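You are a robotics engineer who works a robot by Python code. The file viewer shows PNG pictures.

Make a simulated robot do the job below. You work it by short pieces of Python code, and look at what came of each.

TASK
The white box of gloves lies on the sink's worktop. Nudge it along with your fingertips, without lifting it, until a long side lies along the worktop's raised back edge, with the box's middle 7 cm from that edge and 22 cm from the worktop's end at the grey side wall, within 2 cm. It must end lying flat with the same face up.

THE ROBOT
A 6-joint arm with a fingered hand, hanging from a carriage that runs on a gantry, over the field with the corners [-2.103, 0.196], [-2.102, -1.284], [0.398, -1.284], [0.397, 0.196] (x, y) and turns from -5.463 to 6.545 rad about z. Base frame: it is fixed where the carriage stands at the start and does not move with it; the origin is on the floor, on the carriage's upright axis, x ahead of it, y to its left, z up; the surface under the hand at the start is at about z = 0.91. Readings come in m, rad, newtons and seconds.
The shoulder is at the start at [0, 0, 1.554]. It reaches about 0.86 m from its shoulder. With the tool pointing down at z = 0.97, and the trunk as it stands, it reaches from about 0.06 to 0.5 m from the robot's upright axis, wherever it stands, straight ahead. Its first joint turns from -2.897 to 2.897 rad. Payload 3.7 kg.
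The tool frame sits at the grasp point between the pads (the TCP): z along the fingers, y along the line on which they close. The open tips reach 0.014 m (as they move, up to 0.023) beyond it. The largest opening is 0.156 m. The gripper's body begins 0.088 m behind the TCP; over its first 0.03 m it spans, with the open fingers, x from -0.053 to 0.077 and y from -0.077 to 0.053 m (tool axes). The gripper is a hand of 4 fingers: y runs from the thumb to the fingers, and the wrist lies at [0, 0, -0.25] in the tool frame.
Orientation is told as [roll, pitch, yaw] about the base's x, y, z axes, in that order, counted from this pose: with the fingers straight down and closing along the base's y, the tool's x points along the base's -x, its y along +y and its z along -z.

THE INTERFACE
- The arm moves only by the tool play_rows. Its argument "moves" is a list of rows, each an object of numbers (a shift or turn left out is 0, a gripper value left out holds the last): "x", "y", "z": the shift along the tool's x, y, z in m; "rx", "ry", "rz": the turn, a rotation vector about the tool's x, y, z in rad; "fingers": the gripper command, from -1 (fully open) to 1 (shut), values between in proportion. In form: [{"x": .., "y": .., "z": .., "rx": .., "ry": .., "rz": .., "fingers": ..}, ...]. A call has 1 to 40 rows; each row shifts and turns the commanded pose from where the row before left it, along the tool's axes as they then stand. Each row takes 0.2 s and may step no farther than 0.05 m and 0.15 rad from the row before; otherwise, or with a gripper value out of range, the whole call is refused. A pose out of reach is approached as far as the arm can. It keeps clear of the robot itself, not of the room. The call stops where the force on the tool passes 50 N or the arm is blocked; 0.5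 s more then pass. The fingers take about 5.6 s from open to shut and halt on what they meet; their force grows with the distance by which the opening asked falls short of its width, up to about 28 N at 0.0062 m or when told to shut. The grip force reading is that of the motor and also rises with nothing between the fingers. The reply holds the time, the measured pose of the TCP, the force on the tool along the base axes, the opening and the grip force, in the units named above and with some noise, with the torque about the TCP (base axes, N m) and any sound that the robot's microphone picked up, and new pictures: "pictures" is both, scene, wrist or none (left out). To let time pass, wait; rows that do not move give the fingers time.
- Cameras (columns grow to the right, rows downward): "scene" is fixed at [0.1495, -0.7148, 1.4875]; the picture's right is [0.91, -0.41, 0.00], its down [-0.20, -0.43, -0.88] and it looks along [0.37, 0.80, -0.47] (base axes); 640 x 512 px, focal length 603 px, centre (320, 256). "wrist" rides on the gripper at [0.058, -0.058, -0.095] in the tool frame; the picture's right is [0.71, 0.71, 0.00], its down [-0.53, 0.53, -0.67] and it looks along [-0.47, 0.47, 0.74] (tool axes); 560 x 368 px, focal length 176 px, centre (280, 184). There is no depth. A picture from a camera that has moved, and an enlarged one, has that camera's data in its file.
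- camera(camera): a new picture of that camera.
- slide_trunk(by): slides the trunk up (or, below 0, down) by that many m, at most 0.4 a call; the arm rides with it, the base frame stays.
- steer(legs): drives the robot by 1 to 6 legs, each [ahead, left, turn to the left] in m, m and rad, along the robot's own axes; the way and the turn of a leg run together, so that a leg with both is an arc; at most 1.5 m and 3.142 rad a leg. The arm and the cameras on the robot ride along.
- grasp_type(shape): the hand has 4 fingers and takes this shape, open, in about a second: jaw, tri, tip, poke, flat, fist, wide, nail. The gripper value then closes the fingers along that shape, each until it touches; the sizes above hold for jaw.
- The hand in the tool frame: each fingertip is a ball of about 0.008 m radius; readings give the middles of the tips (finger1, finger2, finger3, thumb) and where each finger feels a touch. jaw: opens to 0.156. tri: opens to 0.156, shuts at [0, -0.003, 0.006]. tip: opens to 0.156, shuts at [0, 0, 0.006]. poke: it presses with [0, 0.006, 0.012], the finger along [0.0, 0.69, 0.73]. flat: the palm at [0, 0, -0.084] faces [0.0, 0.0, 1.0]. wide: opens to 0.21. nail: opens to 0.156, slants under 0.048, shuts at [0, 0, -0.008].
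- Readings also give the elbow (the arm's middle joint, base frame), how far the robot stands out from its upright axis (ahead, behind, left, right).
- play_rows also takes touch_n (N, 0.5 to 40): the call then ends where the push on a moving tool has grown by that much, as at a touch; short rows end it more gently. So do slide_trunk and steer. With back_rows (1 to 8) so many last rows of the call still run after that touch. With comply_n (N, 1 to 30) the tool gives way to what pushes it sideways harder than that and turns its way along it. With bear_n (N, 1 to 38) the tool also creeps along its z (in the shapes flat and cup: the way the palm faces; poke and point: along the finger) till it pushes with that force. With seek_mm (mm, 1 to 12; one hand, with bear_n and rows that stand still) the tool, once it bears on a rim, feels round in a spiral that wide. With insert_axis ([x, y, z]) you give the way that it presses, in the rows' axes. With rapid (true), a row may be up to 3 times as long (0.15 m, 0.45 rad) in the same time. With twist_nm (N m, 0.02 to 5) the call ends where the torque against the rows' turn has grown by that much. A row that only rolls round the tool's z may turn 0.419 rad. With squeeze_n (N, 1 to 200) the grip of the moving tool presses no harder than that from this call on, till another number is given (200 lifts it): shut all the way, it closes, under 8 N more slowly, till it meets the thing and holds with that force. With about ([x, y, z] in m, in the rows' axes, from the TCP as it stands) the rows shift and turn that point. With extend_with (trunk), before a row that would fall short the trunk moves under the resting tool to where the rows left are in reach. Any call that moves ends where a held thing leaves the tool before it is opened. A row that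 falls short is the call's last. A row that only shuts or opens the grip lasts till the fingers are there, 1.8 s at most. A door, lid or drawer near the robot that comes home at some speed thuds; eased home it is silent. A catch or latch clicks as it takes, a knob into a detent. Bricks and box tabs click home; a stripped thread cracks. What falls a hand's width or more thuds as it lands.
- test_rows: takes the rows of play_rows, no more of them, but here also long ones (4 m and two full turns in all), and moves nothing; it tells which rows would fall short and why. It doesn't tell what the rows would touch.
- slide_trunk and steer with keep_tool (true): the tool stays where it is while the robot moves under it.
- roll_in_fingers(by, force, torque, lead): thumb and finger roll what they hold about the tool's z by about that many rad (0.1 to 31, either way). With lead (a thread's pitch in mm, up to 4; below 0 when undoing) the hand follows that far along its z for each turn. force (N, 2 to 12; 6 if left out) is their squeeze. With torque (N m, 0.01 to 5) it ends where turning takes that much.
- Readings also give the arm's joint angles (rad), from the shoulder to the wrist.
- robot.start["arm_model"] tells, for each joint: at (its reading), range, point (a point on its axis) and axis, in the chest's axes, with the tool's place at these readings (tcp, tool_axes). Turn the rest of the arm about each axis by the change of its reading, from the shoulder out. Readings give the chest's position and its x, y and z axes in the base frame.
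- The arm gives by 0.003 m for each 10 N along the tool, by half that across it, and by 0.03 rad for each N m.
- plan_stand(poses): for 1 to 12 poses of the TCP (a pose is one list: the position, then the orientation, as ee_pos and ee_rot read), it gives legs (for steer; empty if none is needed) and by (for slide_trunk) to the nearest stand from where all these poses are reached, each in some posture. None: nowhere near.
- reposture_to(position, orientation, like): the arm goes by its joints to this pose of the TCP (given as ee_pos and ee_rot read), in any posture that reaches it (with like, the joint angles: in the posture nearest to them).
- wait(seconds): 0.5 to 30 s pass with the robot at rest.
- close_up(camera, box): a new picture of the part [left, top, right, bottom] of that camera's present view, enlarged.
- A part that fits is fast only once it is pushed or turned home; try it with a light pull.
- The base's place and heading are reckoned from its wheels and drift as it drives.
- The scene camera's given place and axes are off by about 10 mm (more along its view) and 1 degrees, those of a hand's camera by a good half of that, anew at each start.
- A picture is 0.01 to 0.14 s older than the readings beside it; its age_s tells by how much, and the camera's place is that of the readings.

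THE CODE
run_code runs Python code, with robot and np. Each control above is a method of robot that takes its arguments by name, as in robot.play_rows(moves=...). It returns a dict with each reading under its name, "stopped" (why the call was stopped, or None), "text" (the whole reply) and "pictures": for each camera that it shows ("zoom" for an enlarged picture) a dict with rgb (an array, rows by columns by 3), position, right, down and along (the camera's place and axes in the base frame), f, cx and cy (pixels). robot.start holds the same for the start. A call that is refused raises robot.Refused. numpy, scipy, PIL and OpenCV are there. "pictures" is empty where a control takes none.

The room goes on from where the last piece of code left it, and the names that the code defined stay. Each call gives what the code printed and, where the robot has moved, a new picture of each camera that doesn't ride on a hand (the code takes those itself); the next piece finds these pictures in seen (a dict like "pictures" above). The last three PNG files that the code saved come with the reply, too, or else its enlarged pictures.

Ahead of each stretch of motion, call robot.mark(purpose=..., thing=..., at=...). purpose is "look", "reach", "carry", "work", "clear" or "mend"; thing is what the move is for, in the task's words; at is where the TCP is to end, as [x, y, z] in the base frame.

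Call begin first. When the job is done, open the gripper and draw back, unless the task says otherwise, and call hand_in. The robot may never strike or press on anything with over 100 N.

Request:
begin()

```text
The code runs in /workdir/runs/start0.
clock: 0.0
ee_pos: [0.3165, 0.3901, 1.1419]
ee_rot: [0.0, 0.001, 0.0]
force: [-0.8, 0.2, -0.5]
ft_torque: [-0.02, 0.01, 0.0]
gripper_width: 0.156
finger_force: 0.0
shape: jaw
fingertips: [[0.0862, -0.0008, 0.0062], [0.0007, 0.0861, 0.0061], [-0.0863, -0.0002, 0.0062], [0.0002, -0.0863, 0.0067]]
joint angles: [-0.89, 0.696, 0.0, 1.293, 0.0, -1.99, -0.681]
elbow: [0.1536, 0.1893, 1.3141]
trunk travel left (down, up): [-0.621, 0.058]
robot x, y, heading: [-0.0007, 0.0044, -0.002]
stands out: [0.41, 0.094, 0.484, 0.094]
chest position: [0.0001, 0.0004, 1.5532]
chest axes: [[1.0, 0.0, 0.0], [0.0, 1.0, 0.0], [0.0, 0.0, 1.0]]
at 0 s; pictures: scene
```

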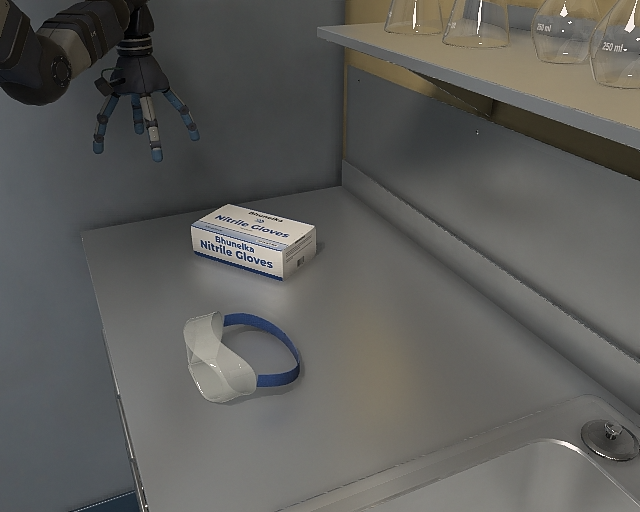

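```python
from PIL import Image
print(robot.start.keys())
print(robot.start['arm_model'])
s=robot.camera(camera='scene')['pictures']['scene']
w=robot.camera(camera='wrist')['pictures']['wrist']
for p in (s,w): print({k:v for k,v in p.items() if k!='rgb'})
Image.fromarray(s['rgb']).resize((1280,1024),Image.LANCZOS).save('s0.png')
Image.fromarray(w['rgb']).resize((1120,736),Image.LANCZOS).save('w0.png')
z=robot.close_up(camera='scene',box=[170,170,350,314])['pictures']['zoom']
print({k:v for k,v in z.items() if k!='rgb'}, z['rgb'].shape)
Image.fromarray(z['rgb']).save('z0.png')
```

```text
dict_keys(['stopped', 'text', 'clock', 'ee_pos', 'ee_rot', 'force', 'ft_torque', 'gripper_width', 'finger_force', 'shape', 'fingertips', 'joint angles', 'elbow', 'trunk travel left (down, up)', 'robot x, y, heading', 'stands out', 'chest position', 'chest axes', 'pictures', 'arm_model'])
{'at': [-0.88977, 0.69586, 0.0, 1.29399, 0.0, -1.98985, -0.68103], 'range': [[-2.86234, 2.86234], [-1.15192, 2.16421], [0.0, 0.0], [0.03491, 2.56563], [-1.46608, 1.46608], [-2.00713, 2.00713], [-3.00197, 3.00197]], 'point': [[0.0, 0.0, 0.0984], [0.0, 0.0, 0.0], [0.0411, 0.0507, -0.0781], [0.154, 0.19, -0.2379], [0.2736, 0.3377, -0.1917], [0.3157, 0.3896, -0.162], [0.3157, 0.3896, -0.232]], 'axis': [[0.0, 0.0, -1.0], [0.7769, -0.6296, 0.0], [0.0, 0.0, 0.0], [0.7769, -0.6296, 0.0], [0.2562, 0.3161, -0.9135], [0.7769, -0.6296, 0.0], [0.0, 0.0, -1.0]], 'slides': [False, False, False, False, False, False, False], 'tcp': [0.3157, 0.3896, -0.4123], 'tool_axes': [[-1.0, 0.0, 0.0], [0.0, 1.0, 0.0], [0.0, 0.0, -1.0]]}
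{'position': array([ 0.1495, -0.7148,  1.4875]), 'right': array([ 0.9099, -0.4148,  0.    ]), 'down': array([-0.1961, -0.4301, -0.8812]), 'along': array([ 0.3656,  0.8018, -0.4727]), 'f': 603.3, 'cx': 320.0, 'cy': 256.0, 'age_s': 0.021}
{'position': array([0.259 , 0.3319, 1.237 ]), 'right': array([-7.068e-01,  7.074e-01,  5.000e-04]), 'down': array([0.5261, 0.5251, 0.6689]), 'along': array([ 0.4729,  0.4731, -0.7433]), 'f': 175.8, 'cx': 280.0, 'cy': 184.0, 'age_s': 0.02}
{'position': array([ 0.1495, -0.7148,  1.4875]), 'right': array([ 0.9099, -0.4148,  0.    ]), 'down': array([-0.1961, -0.4301, -0.8812]), 'along': array([ 0.3656,  0.8018, -0.4727]), 'f': 2145.2, 'cx': 533.3, 'cy': 305.8, 'age_s': 0.021} (512, 640, 3)
at 0 s; pictures: s0.png, w0.png, z0.png
```

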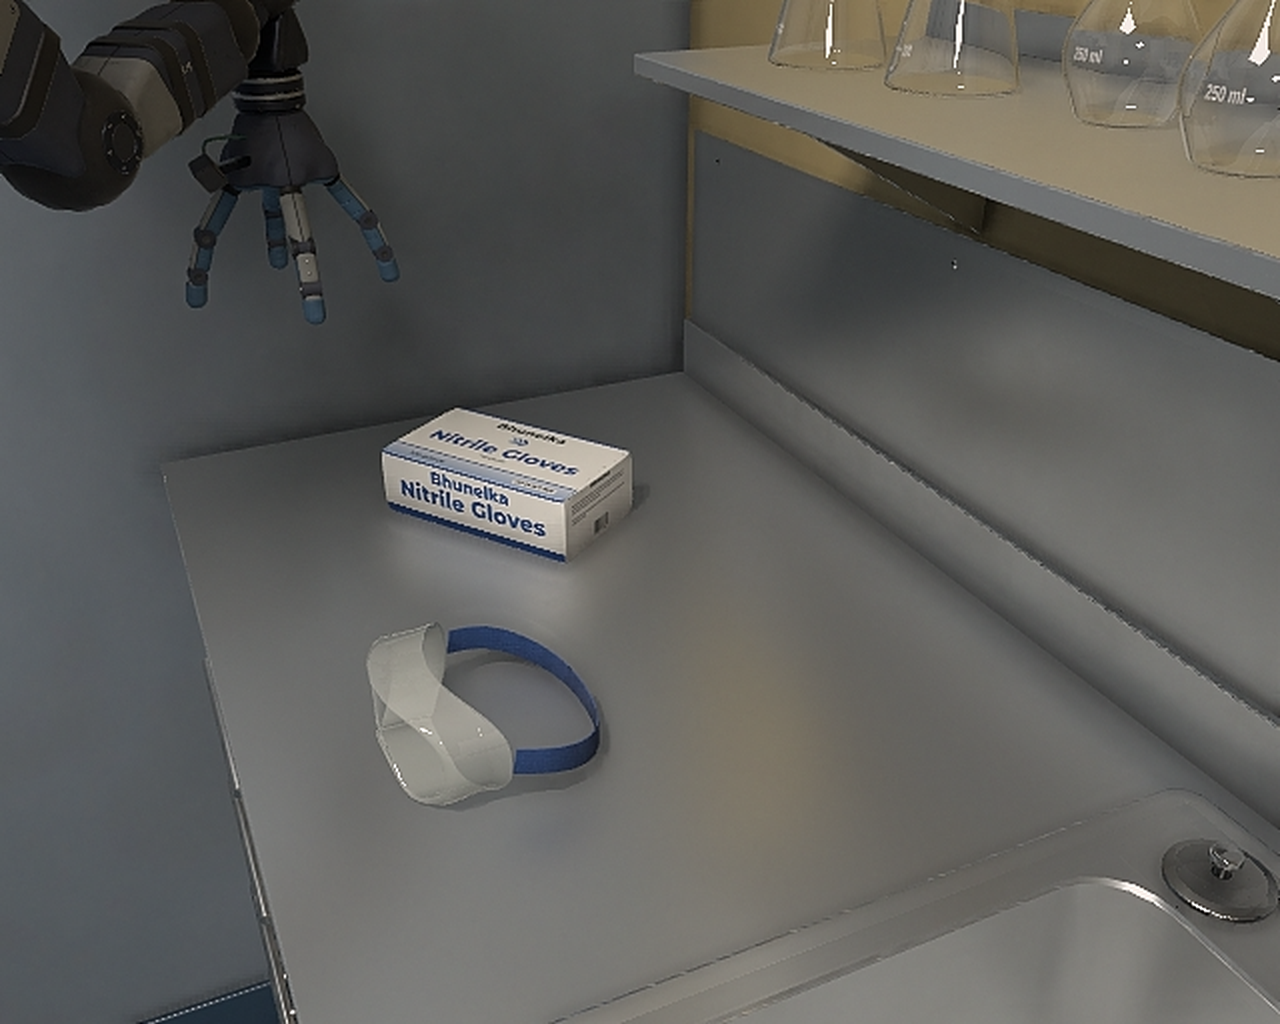

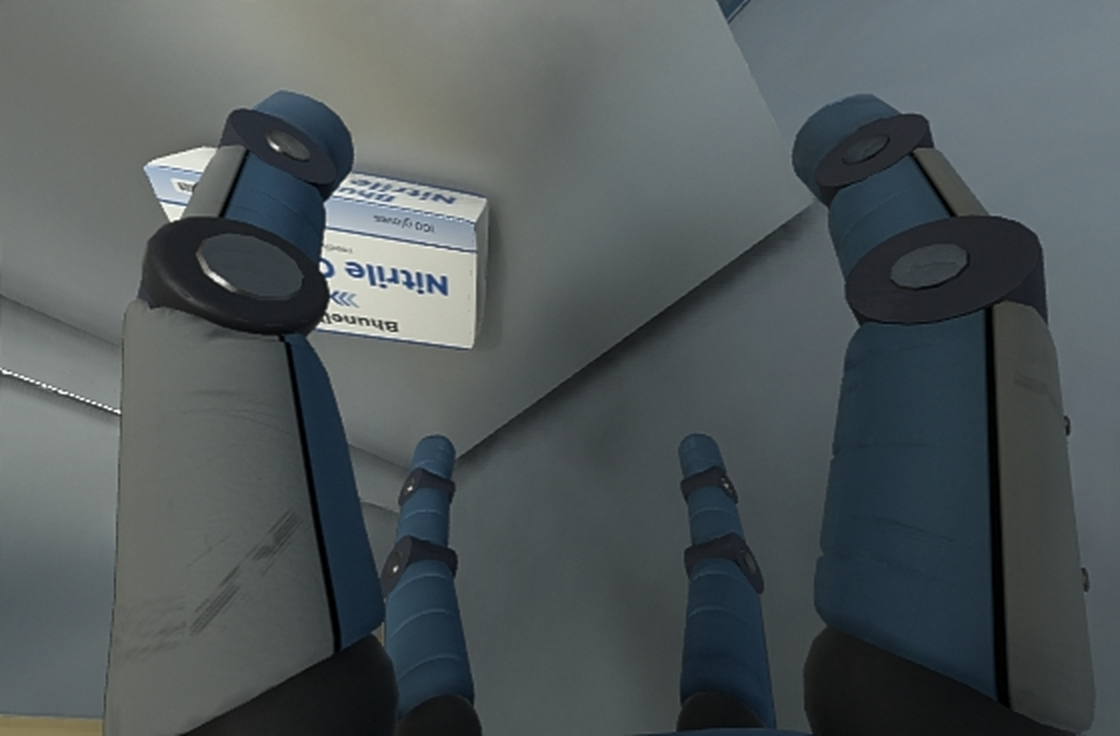

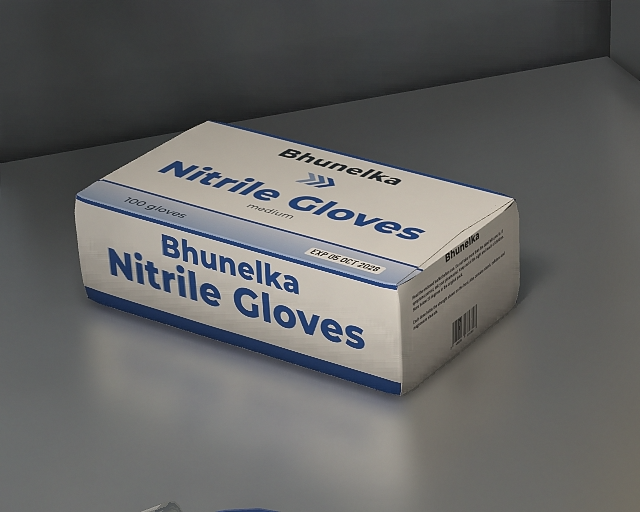

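```python
def ray(p,u,v):
    d=p['along']+p['right']*(u-p['cx'])/p['f']+p['down']*(v-p['cy'])/p['f']
    return d/np.linalg.norm(d)
def onz(p,u,v,z):
    d=ray(p,u,v); return p['position']+d*(z-p['position'][2])/d[2]
def proj(p,X):
    d=np.asarray(X)-p['position']; a=d@p['along']
    return np.stack([p['cx']+p['f']*(d@p['right'])/a,p['cy']+p['f']*(d@p['down'])/a],-1)
np.set_printoptions(precision=4,suppress=True)
z0=z
for n,uv in dict(bl=(86,297),bf=(402,395),br=(518,301)).items(): print(n,onz(z,*uv,0.91))
for h in (0.97,0.98,0.99):
  print(h,[onz(z,*uv,h)[:2] for uv in [(76,197),(398,286),(515,199),(210,121)]])
for n,uv in dict(corner=(342,186),frontcorner=(81,232),front2=(148,511),back2=(600,395)).items(): print(n,onz(s,*uv,0.91))
for n,uv in dict(corner=(228,230),frontcorner=(408,103),front2=(359,0),back=(0,148),back2=(200,232)).items(): print(n,onz(w,*uv,0.91))
za=robot.close_up(camera='scene',box=[80,70,210,174])['pictures']['zoom']
zb=robot.close_up(camera='scene',box=[300,130,430,234])['pictures']['zoom']
zc=robot.close_up(camera='wrist',box=[60,50,280,250])['pictures']['zoom']
for n,p in dict(za=za,zb=zb,zc=zc).items():
    a=p['rgb'].astype(float); 
    if n!='zc': a=np.clip(a*1.8,0,255)
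    Image.fromarray(a.astype('uint8')).resize((a.shape[1]*2,a.shape[0]*2),Image.LANCZOS).save(n+'.png')
```

```text
bl [0.367 0.381 0.91 ]
bf [0.4916 0.2028 0.91  ]
br [0.5906 0.2737 0.91  ]
0.97 [array([0.369 , 0.3879]), array([0.4948, 0.2119]), array([0.5931, 0.2829]), array([0.4695, 0.4608])]
0.98 [array([0.3648, 0.3666]), array([0.4882, 0.194 ]), array([0.5845, 0.2636]), array([0.4633, 0.4381])]
0.99 [array([0.3606, 0.3453]), array([0.4815, 0.1761]), array([0.576 , 0.2443]), array([0.4571, 0.4153])]
corner [0.8066 0.5893 0.91  ]
frontcorner [0.1666 0.5826 0.91  ]
front2 [ 0.1654 -0.2103  0.91  ]
back2 [ 0.7843 -0.2788  0.91  ]
corner [0.7305 0.5627 0.91  ]
frontcorner [0.1706 0.564  0.91  ]
front2 [0.1694 0.3866 0.91  ]
back [0.8123 0.0494 0.91  ]
back2 [0.806  0.5036 0.91  ]
at 0 s; pictures: za.png, zb.png, zc.png
```

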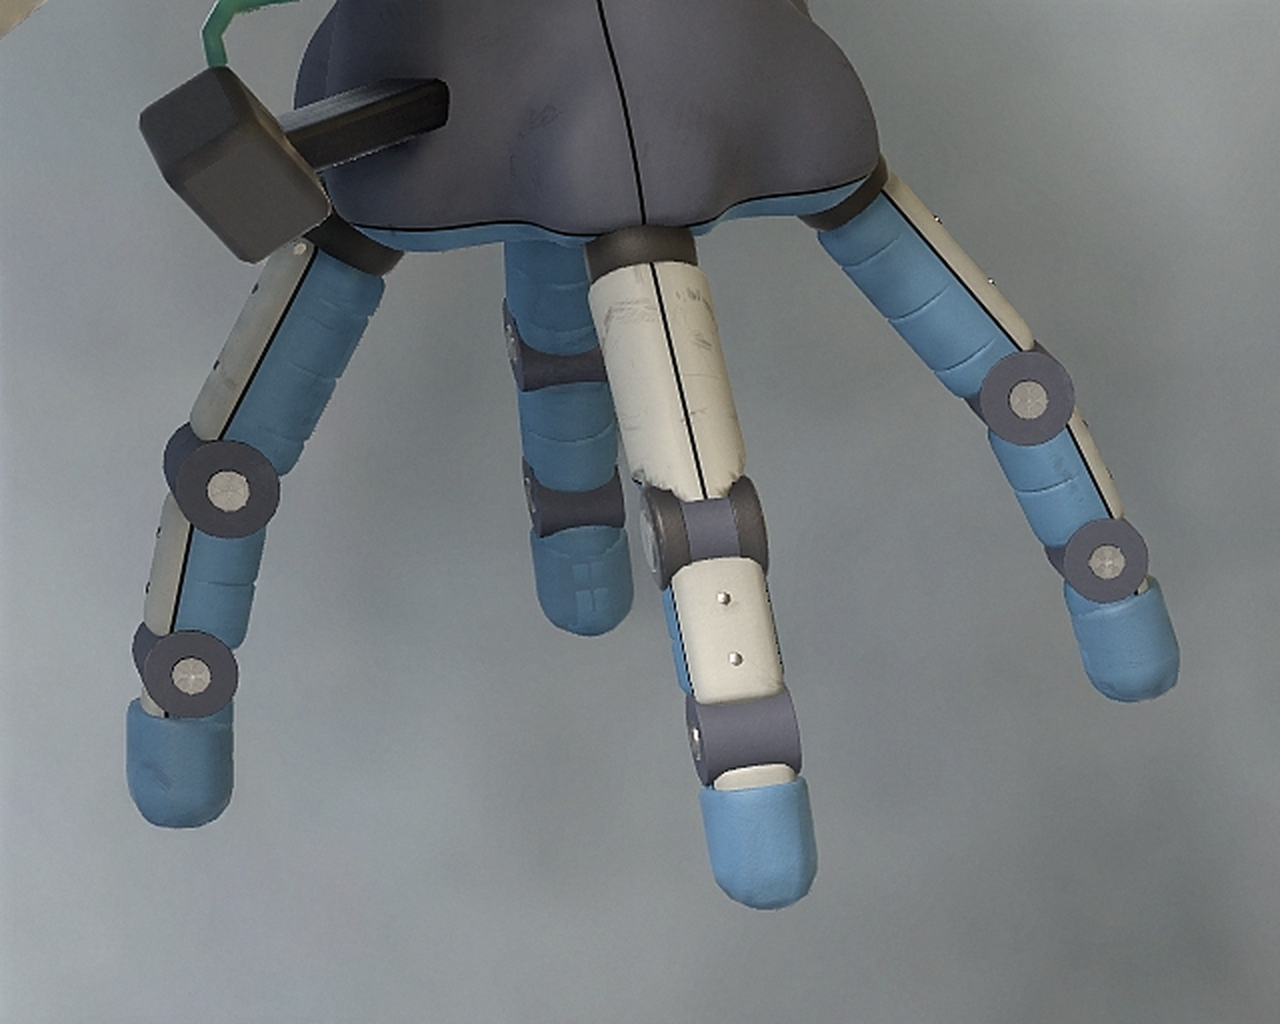

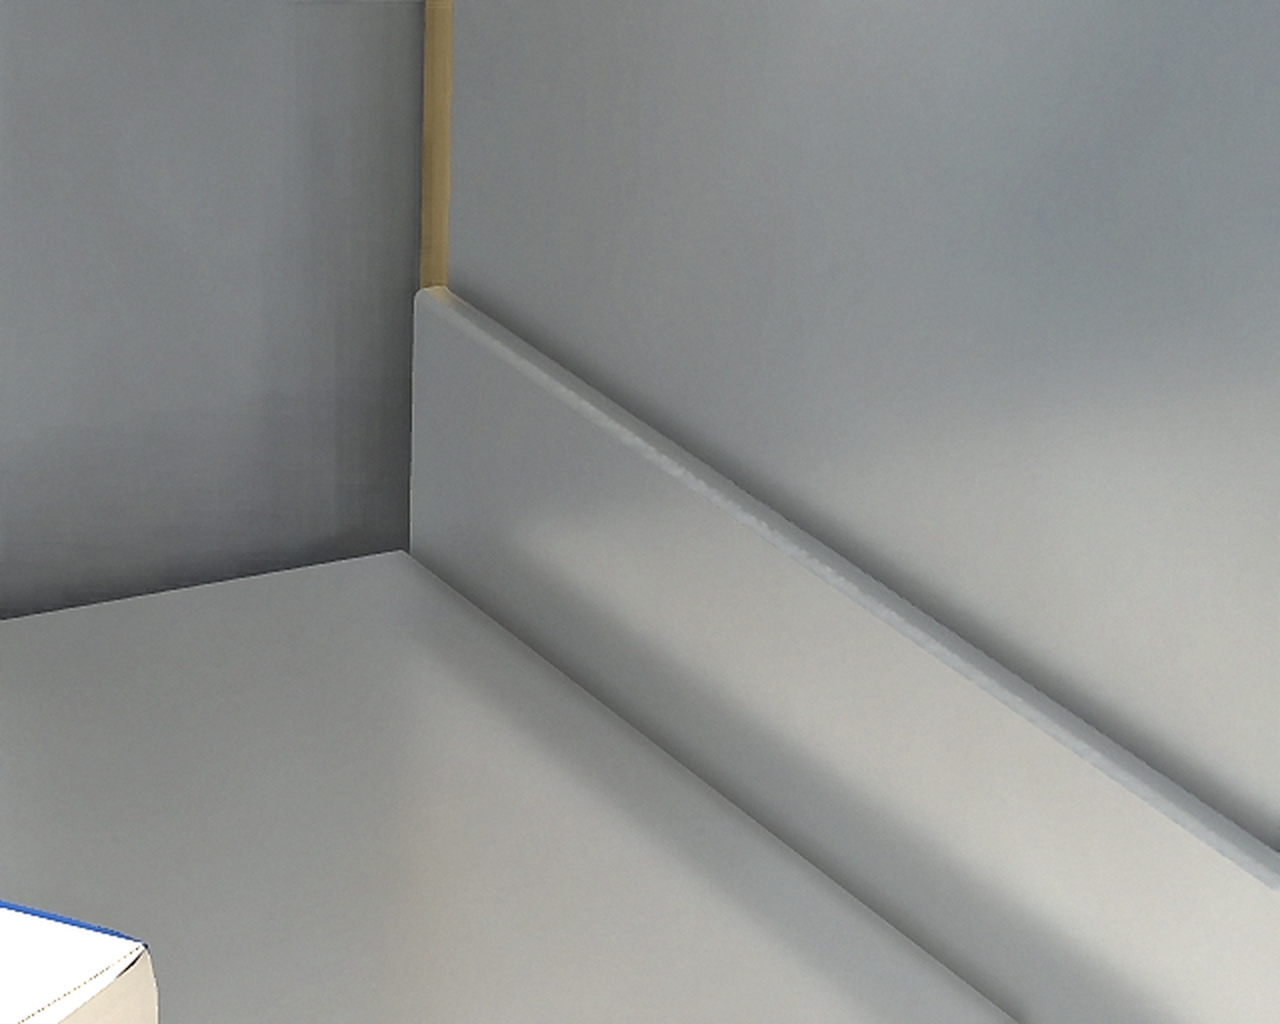

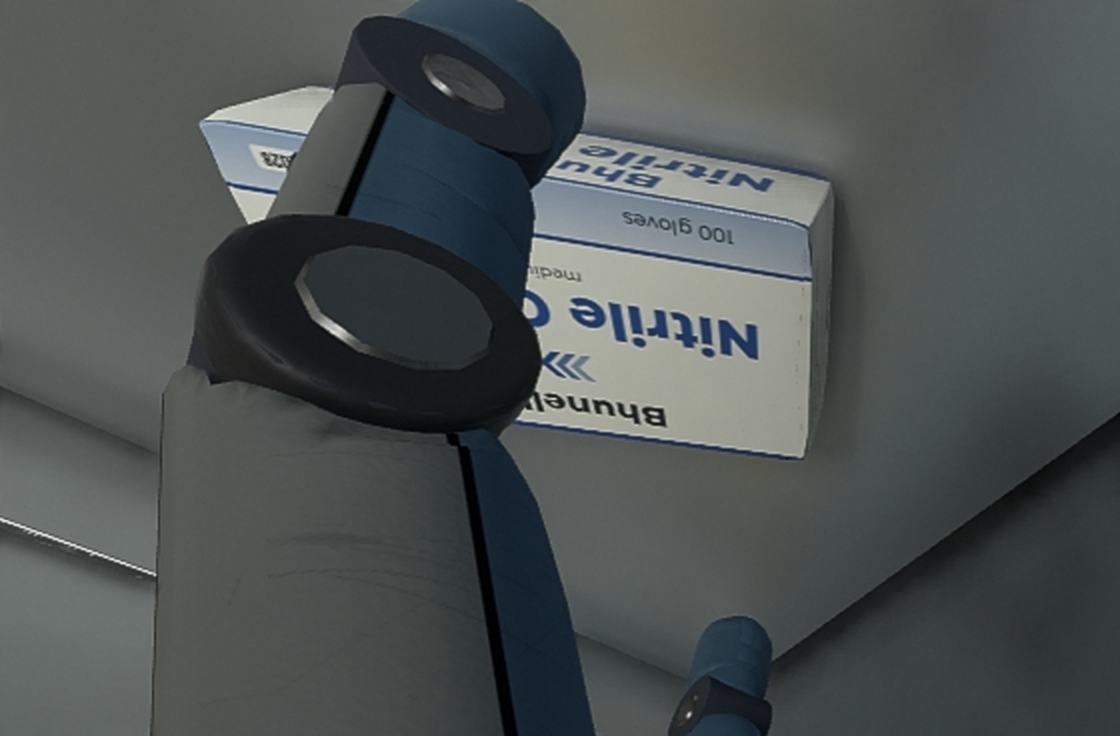

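```python
def save(p,n,g=1.0,k=2):
    a=np.clip(p['rgb'].astype(float)*g,0,255)
    Image.fromarray(a.astype('uint8')).resize((a.shape[1]*k,a.shape[0]*k),Image.LANCZOS).save(n+'.png')
zd=robot.close_up(camera='scene',box=[300,0,540,192])['pictures']['zoom']
save(zd,'zd',1.6); save(w,'w0',1.6); save(z0,'z0',1.3)
from scipy.spatial.transform import Rotation as Ro
R0=np.diag([-1.,1,-1])
def toolR(r): return Ro.from_euler('xyz',r['ee_rot']).as_matrix()@R0
def tips(r): return np.array(r['ee_pos'])+np.array(r['fingertips'])@toolR(r).T
print(proj(za,tips(robot.start))*2)
```

```text
[[ 250.3675  837.9809]
 [ 640.5899  650.6371]
 [1181.0452  717.1031]
 [ 822.7541  919.134 ]]
at 0 s; pictures: zd.png, w0.png, z0.png
```

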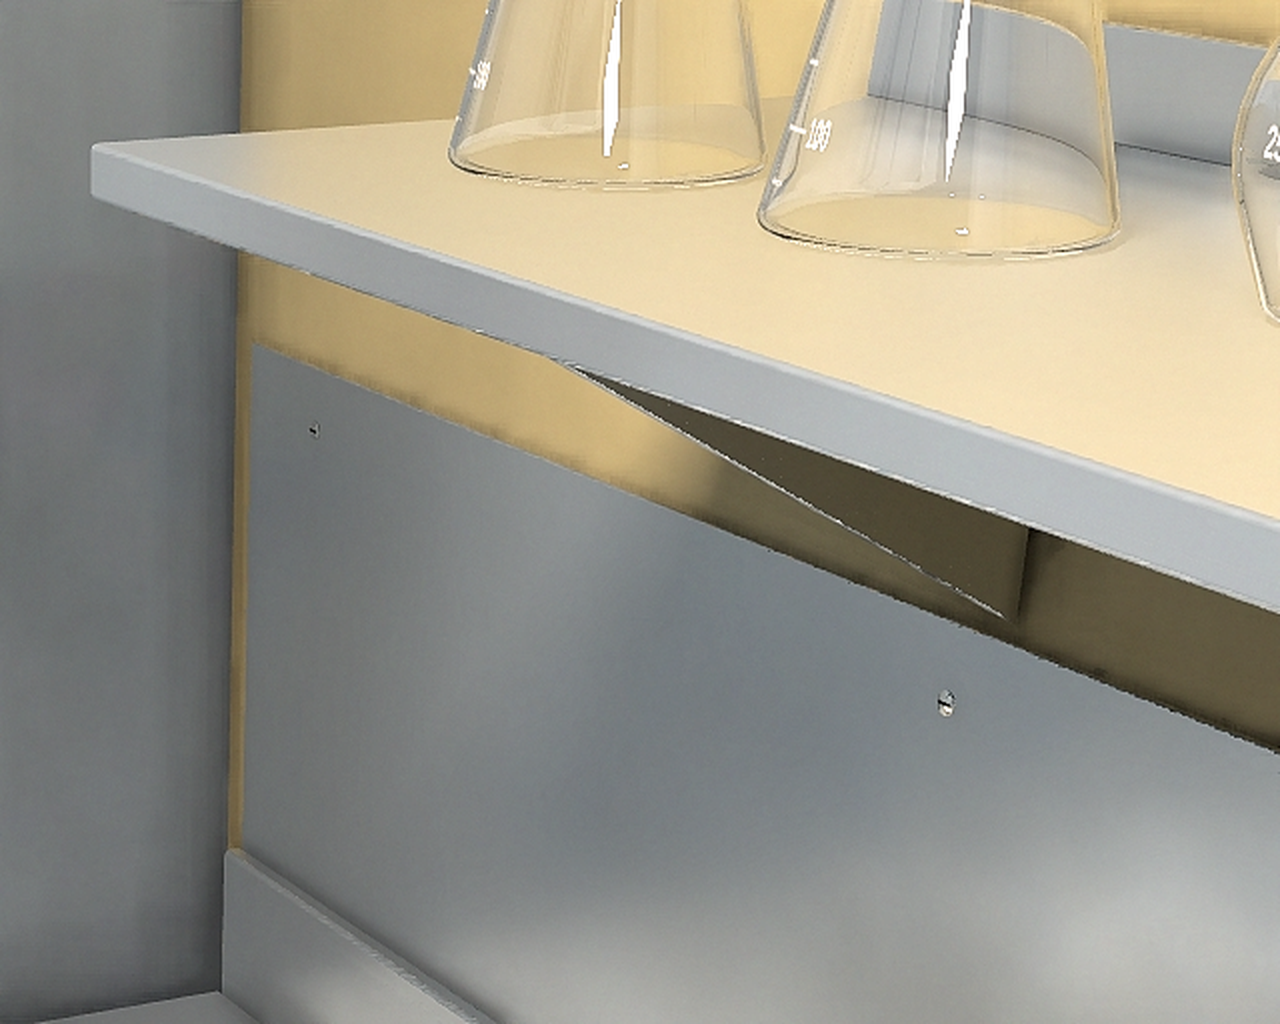

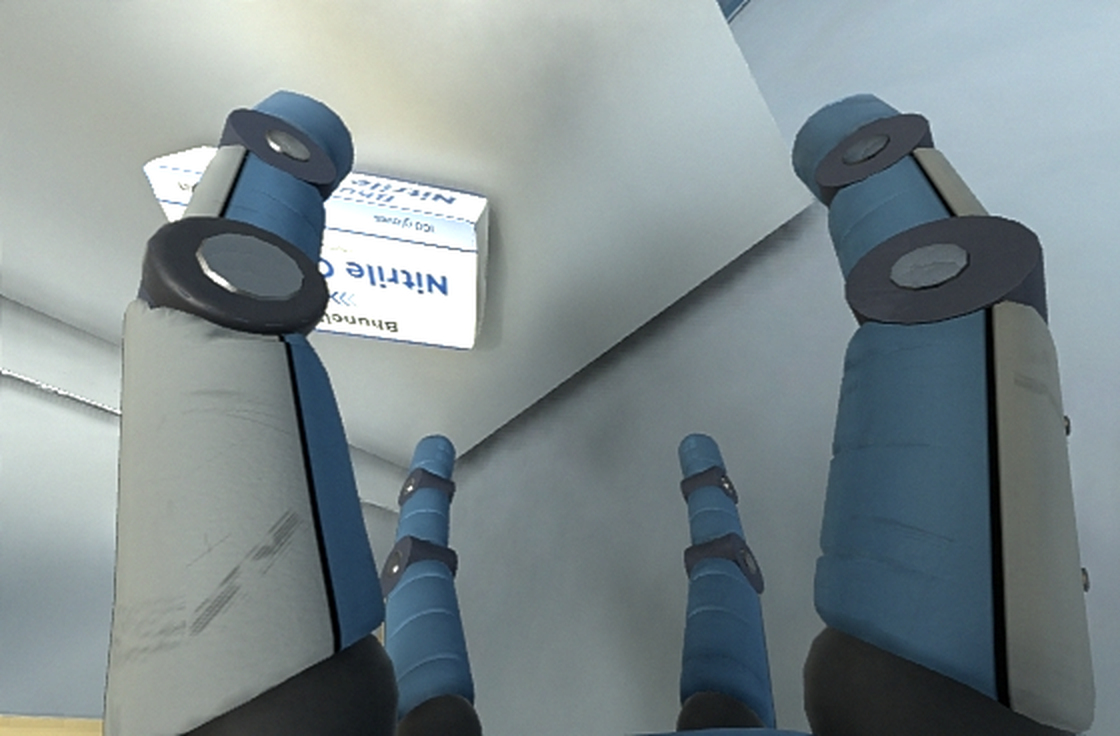

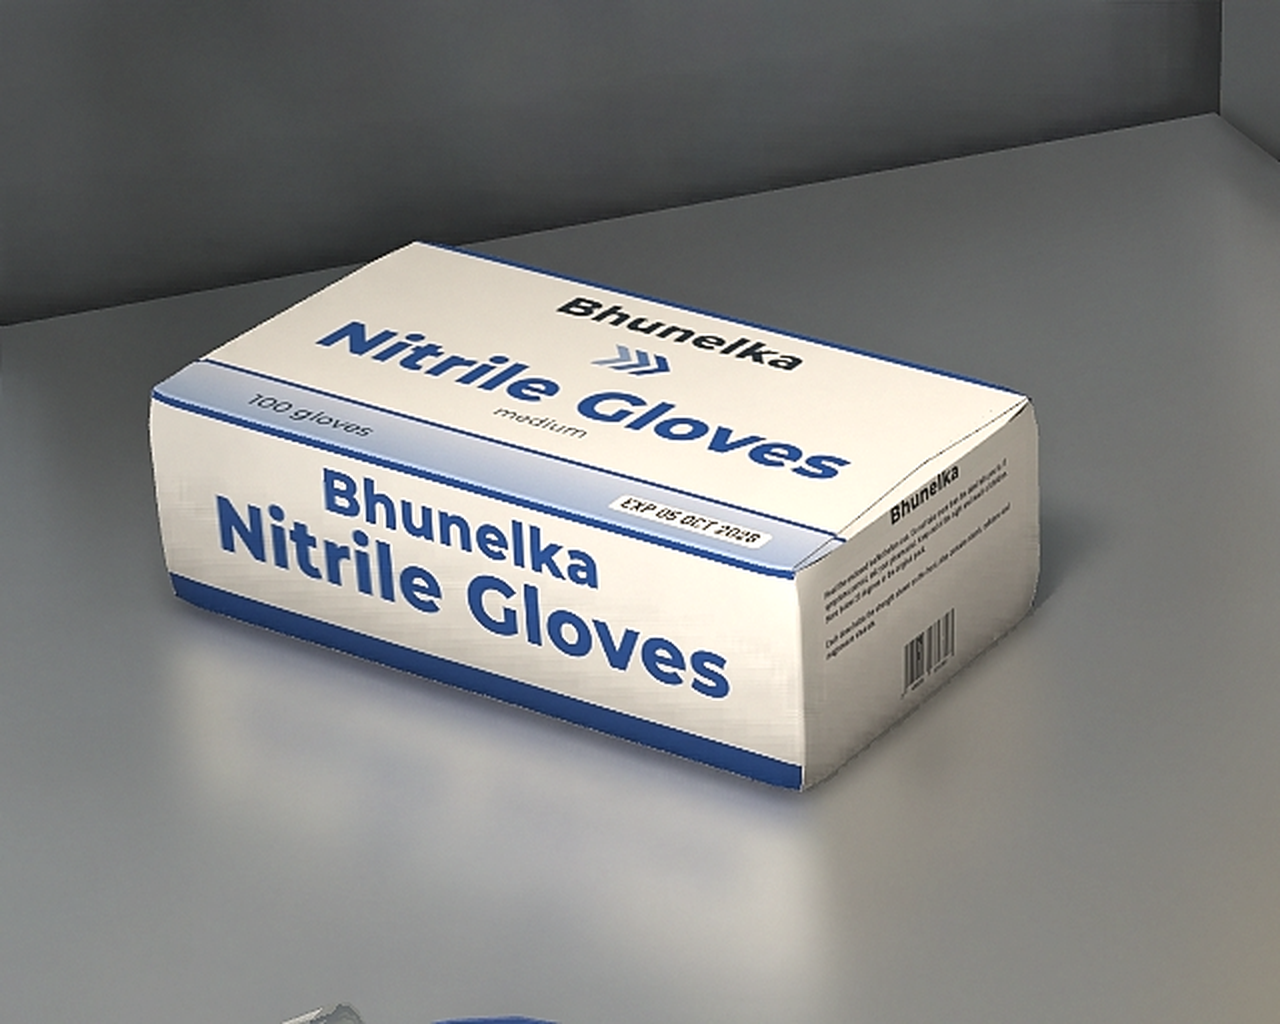

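```python
from scipy.optimize import least_squares
def corr(p,e):
    # e: translation and rotation in the camera's own axes
    M=np.stack([p['right'],p['down'],p['along']],1)
    M2=M@Ro.from_rotvec(e[3:]).as_matrix()
    q=dict(p); q['position']=p['position']+M@e[:3]; q['right'],q['down'],q['along']=M2.T
    return q
def boxpt(pose,dims,zt,a,b,c):
    # a: +1 left end (toward side wall), b: +1 back side, c: 0 bottom,1 top ; pose angle = push normal's heading
    x,y,t=pose; n=np.array([np.cos(t),np.sin(t),0]); l=np.array([-np.sin(t),np.cos(t),0])
    return np.array([x,y,zt])+a*dims[0]/2*l+b*dims[1]/2*n+np.array([0,0,c*dims[2]])
def lined(p,A,B,uv):
    n=np.cross(A-p['position'],B-p['position']); n/=np.linalg.norm(n)
    return n@ray(p,*uv)
T0=tips(robot.start)
tipobs=[('s',za,T0[0],(180,781)),('s',za,T0[1],(585,590)),('s',za,T0[2],(1131,656)),('s',za,T0[3],(764,858)),
        ('w',w,T0[1],(698,451)),('w',w,T0[2],(435,452))]
boxobs=[(0,'s',z0,(1,-1,1),(153,393)),(0,'s',z0,(-1,-1,1),(796,573)),(0,'s',z0,(-1,1,1),(1029,396)),(0,'s',z0,(1,1,1),(417,240)),
        (0,'s',z0,(1,-1,0),(174,596)),(0,'s',z0,(-1,-1,0),(803,792)),(0,'s',z0,(-1,1,0),(1033,610)),
        (0,'w',zc,(1,-1,1),(810,226)),(0,'w',zc,(1,1,1),(804,460)),(0,'w',zc,(-1,-1,1),(200,122)),(0,'w',zc,(1,-1,0),(832,180))]
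lineobs=[('end','s',zb,(0,618)),('end','s',zb,(402,550)),('end','s',z0,(0,326)),('end','s',s,(162,464)),
         ('end','w',zc,(1120,411)),('end','w',zc,(776,660)),('end','w',w,(812,206)),
         ('front','s',s,(162,464)),('front','s',s,(208,655)),('front','s',s,(297,1022)),('front','w',w,(717,0)),('front','w',w,(790,150)),
         ('back','s',zb,(411,553)),('back','s',zb,(1020,1020)),('back','s',s,(1100,720)) ,('back','w',zc,(0,386)),('back','w',zc,(155,452)),('back','w',zc,(580,635)),('back','w',zc,(680,677)),('back','w',w,(0,295))]
lineobs=[o for o in lineobs if o[3]!=(1100,720)]
extra=[]
def unpack(x): return dict(s=x[:6],w=x[6:12],zt=x[12],C=x[13:15],ang=x[15],depth=x[16],dims=x[17:20],poses=x[20:].reshape(-1,3))
def res(x):
    P=unpack(x); r=[]
    r+=list(P['s']/[.007,.007,.012,.012,.012,.012]); r+=list(P['w']/[.004,.004,.006,.007,.007,.007]); r.append((P['zt']-.91)/.005)
    for c,p,X,uv in tipobs:
        q=corr(p,P[c]); r+=list((proj(q,X)-np.array(uv)/2)/p['f']/(.001 if c=='s' else .006))
    for i,c,p,abc,uv in boxobs:
        q=corr(p,P[c]); r+=list((proj(q,boxpt(P['poses'][i],P['dims'],P['zt'],*abc))-np.array(uv)/2)/p['f']/(.0008 if c=='s' else .003))
    C=np.array([*P['C'],P['zt']]); a=P['ang']; ex=np.array([np.cos(a),np.sin(a),0]); ey=np.array([-np.sin(a),np.cos(a),0])
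    L=dict(end=(C,C-ex),back=(C,C-ey),front=(C-ex*P['depth'],C-ex*P['depth']-ey))
    for n,c,p,uv in lineobs:
        r.append(lined(corr(p,P[c]),*L[n],np.array(uv)/2)/(.0008 if c=='s' else .003))
    for f in extra: r.append(f(P))
    return np.array(r)
x0=np.r_[np.zeros(12),.91,.8,.57,0,.63,.22,.12,.06,.48,.33,.61]
sol=least_squares(res,x0,x_scale=.01); P=unpack(sol.x); print(P); print(np.round(sol.fun,1))
print(unpack(np.sqrt(np.diag(np.linalg.inv(sol.jac.T@sol.jac)))))
q=corr(zd,P['s'])
def onx(p,u,v,x):
    d=ray(p,u,v); return p['position']+d*(x-p['position'][0])/d[0]
xw=P['C'][0]+.012
b=onx(q,868/2,95/2,xw-.005); print('shelf back-left',b)
for uv in [(92,144),(1280,520)]: print('shelf front top',onz(q,uv[0]/2,uv[1]/2,b[2]))
xf=onz(q,46,72,b[2])[0]
print('shelf bottom',onx(q,46,98,xf),'bracket',onx(q,1015/2,622/2,xw),'panel top',onx(q,126,171,xw))
qs=corr(s,P['s'])
for uv in [(185,325),(220,312),(245,315),(300,360),(215,402)]: print('goggles',onz(qs,*uv,.91),onz(qs,*uv,.96))
```

```text
{'s': array([ 0.0039,  0.0037,  0.0095, -0.0058,  0.0026,  0.0039]), 'w': array([-0.0031,  0.0002,  0.0076,  0.0065,  0.0044,  0.0042]), 'zt': np.float64(0.9093845073487455), 'C': array([0.7977, 0.5562]), 'ang': np.float64(-0.004057682010088219), 'depth': np.float64(0.6229630365652308), 'dims': array([0.2104, 0.1167, 0.0644]), 'poses': array([[0.4786, 0.3023, 0.6082]])}
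[ 0.6  0.5  0.8 -0.5  0.2  0.3 -0.8  0.1  1.3  0.9  0.6  0.6 -0.1  1.
  0.  -0.3  0.5 -0.4  0.2  0.1  0.4  0.5  0.1 -0.3  0.5 -0.5 -0.7 -0.5
 -0.2  0.9  0.6 -0.2  0.5  0.3  0.6 -0.2  0.1  0.1 -1.1 -0.7  1.1  0.3
 -0.6  0.1 -0.   0.4 -0.8  0.5 -0.1 -0.  -1.  -0.8  0.3  0.9 -0.5 -0.1
  0.1  0.   0.4  0.3  0.2 -0.2 -0.1 -0.3  0.  -0.5]
{'s': array([0.0045, 0.003 , 0.0067, 0.0024, 0.0037, 0.0026]), 'w': array([0.001 , 0.0009, 0.0013, 0.0035, 0.0041, 0.0034]), 'zt': np.float64(0.001890010472480783), 'C': array([0.0037, 0.0027]), 'ang': np.float64(0.004018862897106804), 'depth': np.float64(0.004039926854180403), 'dims': array([0.0014, 0.0011, 0.0008]), 'poses': array([[0.0014, 0.0015, 0.0049]])}
shelf back-left [0.8047 0.1434 1.3508]
shelf front top [0.5484 0.1517 1.3508]
shelf front top [ 0.5468 -0.315   1.3508]
shelf bottom [0.5484 0.1518 1.3371] bracket [0.8097 0.0512 1.2109] panel top [0.8097 0.5599 1.2048]
goggles [0.2944 0.1204 0.91  ] [0.2822 0.0475 0.96  ]
goggles [0.3572 0.1331 0.91  ] [0.3395 0.0591 0.96  ]
goggles [0.3926 0.1067 0.91  ] [0.3719 0.035  0.96  ]
goggles [ 0.4292 -0.0425  0.91  ] [ 0.4052 -0.1011  0.96  ]
goggles [ 0.2879 -0.0776  0.91  ] [ 0.2763 -0.1331  0.96  ]
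at 0 s; pictures: none, as the robot has not moved
```

```python
TILT=0.09; ZT=P['zt']; HT=0.036; OFF=0.018; MID=np.array([-.043,.043,.006])
def hand(pose,gap=0.0,off=None,dz=0):
    off=OFF if off is None else off
    x,y,t=pose; n=np.array([np.cos(t),np.sin(t),0]); l=np.array([-np.sin(t),np.cos(t),0])
    m=np.array([x,y,ZT+HT+dz])-n*(P['dims'][1]/2+.008+gap)+l*off
    R=(Ro.from_euler('z',t)*Ro.from_euler('y',-TILT)*Ro.from_euler('z',-np.pi/4)).as_matrix()@R0
    return m-R@MID,R
def aspose(p,R): return [*map(float,p),*map(float,Ro.from_matrix(R@R0.T).as_euler('xyz'))]
def rows(r,poses):
    p,R=np.array(r['ee_pos']),toolR(r); out=[]
    for p2,R2 in poses:
        d=R.T@(p2-p); v=Ro.from_matrix(R.T@R2).as_rotvec()
        out.append(dict(zip(('x','y','z','rx','ry','rz'),map(float,[*d,*v])))); p,R=p2,R2
    return out
def slerp(Ra,Rb,u): return Ra@Ro.from_rotvec(u*Ro.from_matrix(Ra.T@Rb).as_rotvec()).as_matrix()
def boxdist(X,pose):
    x,y,t=pose; d=Ro.from_euler('z',-t).apply(X-np.array([x,y,ZT+P['dims'][2]/2]))
    return np.linalg.norm(np.maximum(np.abs(d)-P['dims'][[1,0,2]]/2,0),axis=-1)
B0=P['poses'][0].copy(); r=robot.start
pa,Ra=np.array(r['ee_pos']),toolR(r); pb,Rb=hand(B0,0.02)
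c1=pa+[0.005,-0.08,-0.03]; c2=pb+[-0.012,-0.005,0.11]
N=16; app=[]
for i in range(1,N+1):
    u=i/N; u=u*u*(3-2*u)
    app.append(((1-u)**3*pa+3*u*(1-u)**2*c1+3*u*u*(1-u)*c2+u**3*pb,slerp(Ra,Rb,u)))
FT=np.array(r['fingertips'])
for p_,R_ in app: print(p_,boxdist(p_+FT@R_.T,B0).min()-.008)
print(pb+FT@Rb.T)
print(robot.test_rows(moves=rows(r,app))['text'])
print(robot.plan_stand(poses=[aspose(pb,Rb),aspose(*hand((.605,.341,0))),aspose(*hand((.735,.336,0)))])['text'])
print(hand((.727,.336,0))[0])
```

```text
[0.3167 0.3874 1.1409] 0.15306936816739838
[0.3172 0.3798 1.1379] 0.1500926811271948
[0.3181 0.368  1.1329] 0.14540796692356578
[0.3194 0.3528 1.1258] 0.13870559095490204
[0.3213 0.3352 1.1165] 0.12980400359943572
[0.3236 0.3163 1.1047] 0.11854040728225518
[0.3263 0.2974 1.0905] 0.10485853172179513
[0.3293 0.2796 1.0739] 0.08936621277943047
[0.3325 0.264  1.0552] 0.07262959542320002
[0.3357 0.2515 1.035 ] 0.05536297161397646
[0.3388 0.2423 1.0141] 0.03895568600376575
[0.3416 0.2365 0.9936] 0.02616517503808074
[0.3439 0.2336 0.975 ] 0.021242497205969133
[0.3457 0.2327 0.9598] 0.020824220005622333
[0.3469 0.2327 0.9496] 0.020200632067845885
[0.3473 0.2328 0.9459] 0.019911599797034975
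[[0.263  0.2477 0.9342]
 [0.362  0.3179 0.9452]
 [0.4325 0.2176 0.9452]
 [0.3326 0.1484 0.9337]]
every row is in reach
fingertips at the last pose, as now bent (base frame): [[0.263, 0.248, 0.934], [0.362, 0.317, 0.945], [0.432, 0.217, 0.945], [0.332, 0.148, 0.934]]
legs: [[0.225, 0.15, 0.0]]
by: -0.1
[0.5996 0.354  0.9459]
at 0 s; pictures: scene
```

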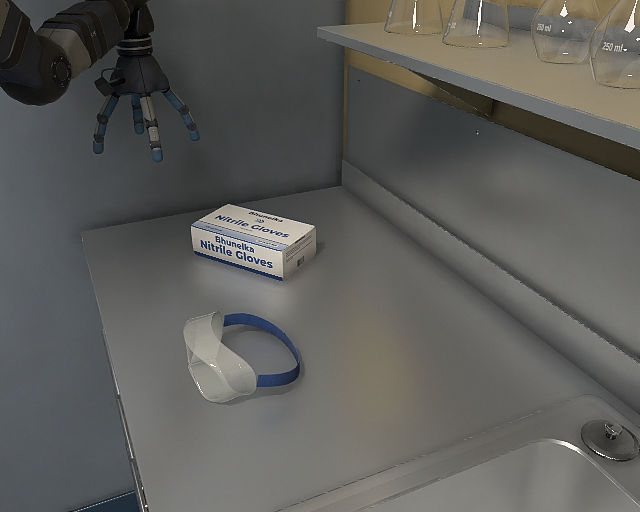

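```python
AM=robot.start['arm_model']; at=np.array(AM['at']); rng=np.array(AM['range']); J=[0,1,3,4,5,6]
def fk(q):
    R=np.eye(3); t=np.zeros(3); pts=[]
    for i in J:
        pt=np.array(AM['point'][i]); ax=np.array(AM['axis'][i]); pts.append(R@pt+t)
        Ri=Ro.from_rotvec(ax/np.linalg.norm(ax)*(q[J.index(i)]-at[i])).as_matrix()
        t=t+R@(pt-Ri@pt); R=R@Ri
    return R@np.array(AM['tcp'])+t,R@np.array(AM['tool_axes']).T,np.array(pts)
def ik(p,R,chest,q0):
    def f(q):
        a,b,_=fk(q); return np.r_[a+chest-p,.3*Ro.from_matrix(b.T@R).as_rotvec()]
    o=least_squares(f,q0,bounds=(rng[J,0],rng[J,1])); return o.x,np.linalg.norm(o.fun)
def arc(B,th1,L,n,slip=0):
    out=[]; x,y,t=B
    for i in range(n):
        dt=(th1-B[2])/n; x+=L/n*np.cos(t+dt/2+slip); y+=L/n*np.sin(t+dt/2+slip); t+=dt; out.append((x,y,t))
    return out
path=[(pb,Rb)]+[hand(b) for b in arc(B0,0,.134,4)]+[hand((.727,.336,0)),hand((.74,.336,0)),hand((.727,.336,0),.11,dz=.1)]
for ch in [(0,0),(.22,.13),(.24,.10),(.25,.12)]:
    chest=np.array([*ch,1.5532]); q=at[J].copy(); print(ch)
    for p_,R_ in (path if ch[0] else path[:1]):
        q,e=ik(p_,R_,chest,q); print(p_,np.round(q,2),round(e,4),'elbow',np.round(fk(q)[2][2]+chest,3))
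```

```text
(0, 0)
[0.3473 0.2328 0.9459] [-0.59  0.29  1.25 -0.02 -1.45 -0.79] 0.0 elbow [0.109 0.073 1.238]
(0.22, 0.13)
[0.3473 0.2328 0.9459] [-0.75 -0.47  2.03  0.12 -1.46 -0.76] 0.0 elbow [0.13  0.046 1.235]
[0.3851 0.2793 0.9459] [-1.13 -0.15  1.8   1.47 -1.51 -1.58] 0.0041 elbow [0.213 0.115 1.212]
[0.4116 0.3107 0.9459] [-1.1  -0.02  1.66  1.47 -1.51 -1.46] 0.0047 elbow [0.233 0.156 1.213]
[0.4425 0.3378 0.9459] [-1.05  0.12  1.5   1.47 -1.5  -1.35] 0.0002 elbow [0.257 0.195 1.22 ]
[0.4771 0.3599 0.9459] [-0.98  0.19  1.4   1.15 -1.49 -0.96] 0.0 elbow [0.275 0.212 1.227]
[0.5996 0.354  0.9459] [-0.61  0.39  1.09  0.31 -1.4  -0.48] 0.0 elbow [0.353 0.224 1.253]
[0.6126 0.354  0.9459] [-0.59  0.43  1.02  0.26 -1.37 -0.45] 0.0 elbow [0.366 0.227 1.26 ]
[0.4896 0.354  1.0459] [-0.7   0.12  1.86 -0.17 -1.92  0.07] 0.0 elbow [0.279 0.18  1.221]
(0.24, 0.1)
[0.3473 0.2328 0.9459] [-1.23 -0.43  2.    0.64 -1.48 -0.8 ] 0.0 elbow [ 0.204 -0.002  1.23 ]
[0.3851 0.2793 0.9459] [-1.28 -0.12  1.76  1.47 -1.51 -1.43] 0.006 elbow [0.238 0.093 1.212]
[0.4116 0.3107 0.9459] [-1.22  0.01  1.62  1.47 -1.5  -1.33] 0.0054 elbow [0.253 0.137 1.214]
[0.4425 0.3378 0.9459] [-1.16  0.15  1.46  1.45 -1.49 -1.23] 0.0 elbow [0.273 0.177 1.223]
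[0.4771 0.3599 0.9459] [-1.08  0.22  1.36  1.13 -1.48 -0.84] 0.0 elbow [0.291 0.194 1.229]
[0.5996 0.354  0.9459] [-0.71  0.4   1.08  0.35 -1.4  -0.43] 0.0 elbow [0.365 0.207 1.254]
[0.6126 0.354  0.9459] [-0.68  0.44  1.02  0.3  -1.38 -0.4 ] 0.0 elbow [0.377 0.21  1.261]
[0.4896 0.354  1.0459] [-0.8   0.15  1.83 -0.19 -1.92  0.19] 0.0 elbow [0.298 0.16  1.222]
(0.25, 0.12)
[0.3473 0.2328 0.9459] [-1.1  -0.51  2.04  0.36 -1.45 -0.64] 0.0 elbow [ 0.189 -0.     1.24 ]
[0.3851 0.2793 0.9459] [-1.31 -0.19  1.83  1.47 -1.5  -1.4 ] 0.0053 elbow [0.242 0.09  1.213]
[0.4116 0.3107 0.9459] [-1.24 -0.06  1.69  1.47 -1.5  -1.32] 0.0071 elbow [0.255 0.134 1.212]
[0.4425 0.3378 0.9459] [-1.17  0.08  1.54  1.47 -1.5  -1.24] 0.004 elbow [0.274 0.177 1.218]
[0.4771 0.3599 0.9459] [-1.09  0.18  1.41  1.32 -1.49 -1.02] 0.0 elbow [0.294 0.205 1.226]
[0.5996 0.354  0.9459] [-0.7   0.33  1.18  0.44 -1.44 -0.53] 0.0 elbow [0.361 0.213 1.244]
[0.6126 0.354  0.9459] [-0.67  0.37  1.13  0.37 -1.42 -0.49] 0.0 elbow [0.372 0.216 1.249]
[0.4896 0.354  1.0459] [-0.78  0.08  1.91 -0.18 -1.94  0.16] 0.0 elbow [0.295 0.165 1.218]
at 0 s; pictures: none, as the robot has not moved
```

```python
TILT=0.0; HT=0.04
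CMD=[np.array([0.316,0.390,1.1415]),R0.copy()]
def rows(poses):
    p,R=CMD; out=[]
    for p2,R2 in poses:
        d=R.T@(p2-p); v=Ro.from_matrix(R.T@R2).as_rotvec()
        out.append(dict(x=float(d[0]),y=float(d[1]),z=float(d[2]),rz=float(v[2]))); p,R=p2,R2
    return out
def go(poses,**k):
    r=robot.play_rows(moves=rows(poses),**k)
    if r['stopped']: CMD[:]=[np.array(r['ee_pos']),Ro.from_euler('z',r['ee_rot'][2]).as_matrix()@R0]
    else: CMD[:]=poses[-1]
    print(r['text']); return r
pa,Ra=CMD; pb,Rb=hand(B0,0.02)
c1=pa+[0.005,-0.08,-0.03]; c2=pb+[-0.012,-0.005,0.11]
N=16; app=[]
for i in range(1,N+1):
    u=i/N; u=u*u*(3-2*u)
    app.append(((1-u)**3*pa+3*u*(1-u)**2*c1+3*u*u*(1-u)*c2+u**3*pb,slerp(Ra,Rb,u)))
robot.mark(purpose='reach',thing='white box of gloves',at=pb.tolist())
r1=go(app,pictures='wrist'); print(pb,aspose(pb,Rb))
w1=r1['pictures']['wrist']; save(w1,'w1',1.2)
z1=robot.close_up(camera='scene',box=[100,160,330,344])['pictures']['zoom']; save(z1,'z1',1.3)
print(proj(corr(z1,P['s']),tips(r1))*2)
```

```text
clock: 3.6
ee_pos: [0.3478, 0.2326, 0.9558]
ee_rot: [-0.004, 0.001, -0.179]
force: [-0.5, 0.4, -0.2]
ft_torque: [0.02, 0.0, 0.0]
gripper_width: 0.156
finger_force: 0.0
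shape: jaw
fingertips: [[0.0862, -0.0008, 0.0062], [0.0007, 0.0861, 0.0061], [-0.0863, -0.0002, 0.0062], [0.0002, -0.0863, 0.0067]]
joint angles: [-0.593, 0.365, 0.0, 1.175, 0.009, -1.543, -0.81]
elbow: [0.1274, 0.0856, 1.2465]
joints allow a turn about the tool's z of: [4.014, -2.443]
trunk travel left (down, up): [-0.621, 0.058]
robot x, y, heading: [-0.0007, 0.0044, -0.002]
stands out: [0.441, 0.094, 0.327, 0.094]
chest position: [0.0001, 0.0004, 1.5532]
chest axes: [[1.0, 0.0, 0.0], [0.0, 1.0, 0.0], [0.0, 0.0, 1.0]]
[0.3475 0.233  0.9554] [0.3475343936144134, 0.23299409480711347, 0.9553845073487456, 0.0, 0.0, -0.17715667218397477]
[[263.5718 627.5684]
 [519.3923 473.2861]
 [808.7753 559.7018]
 [562.3702 730.593 ]]
at 4 s; pictures: scene, w1.png, z1.png
```

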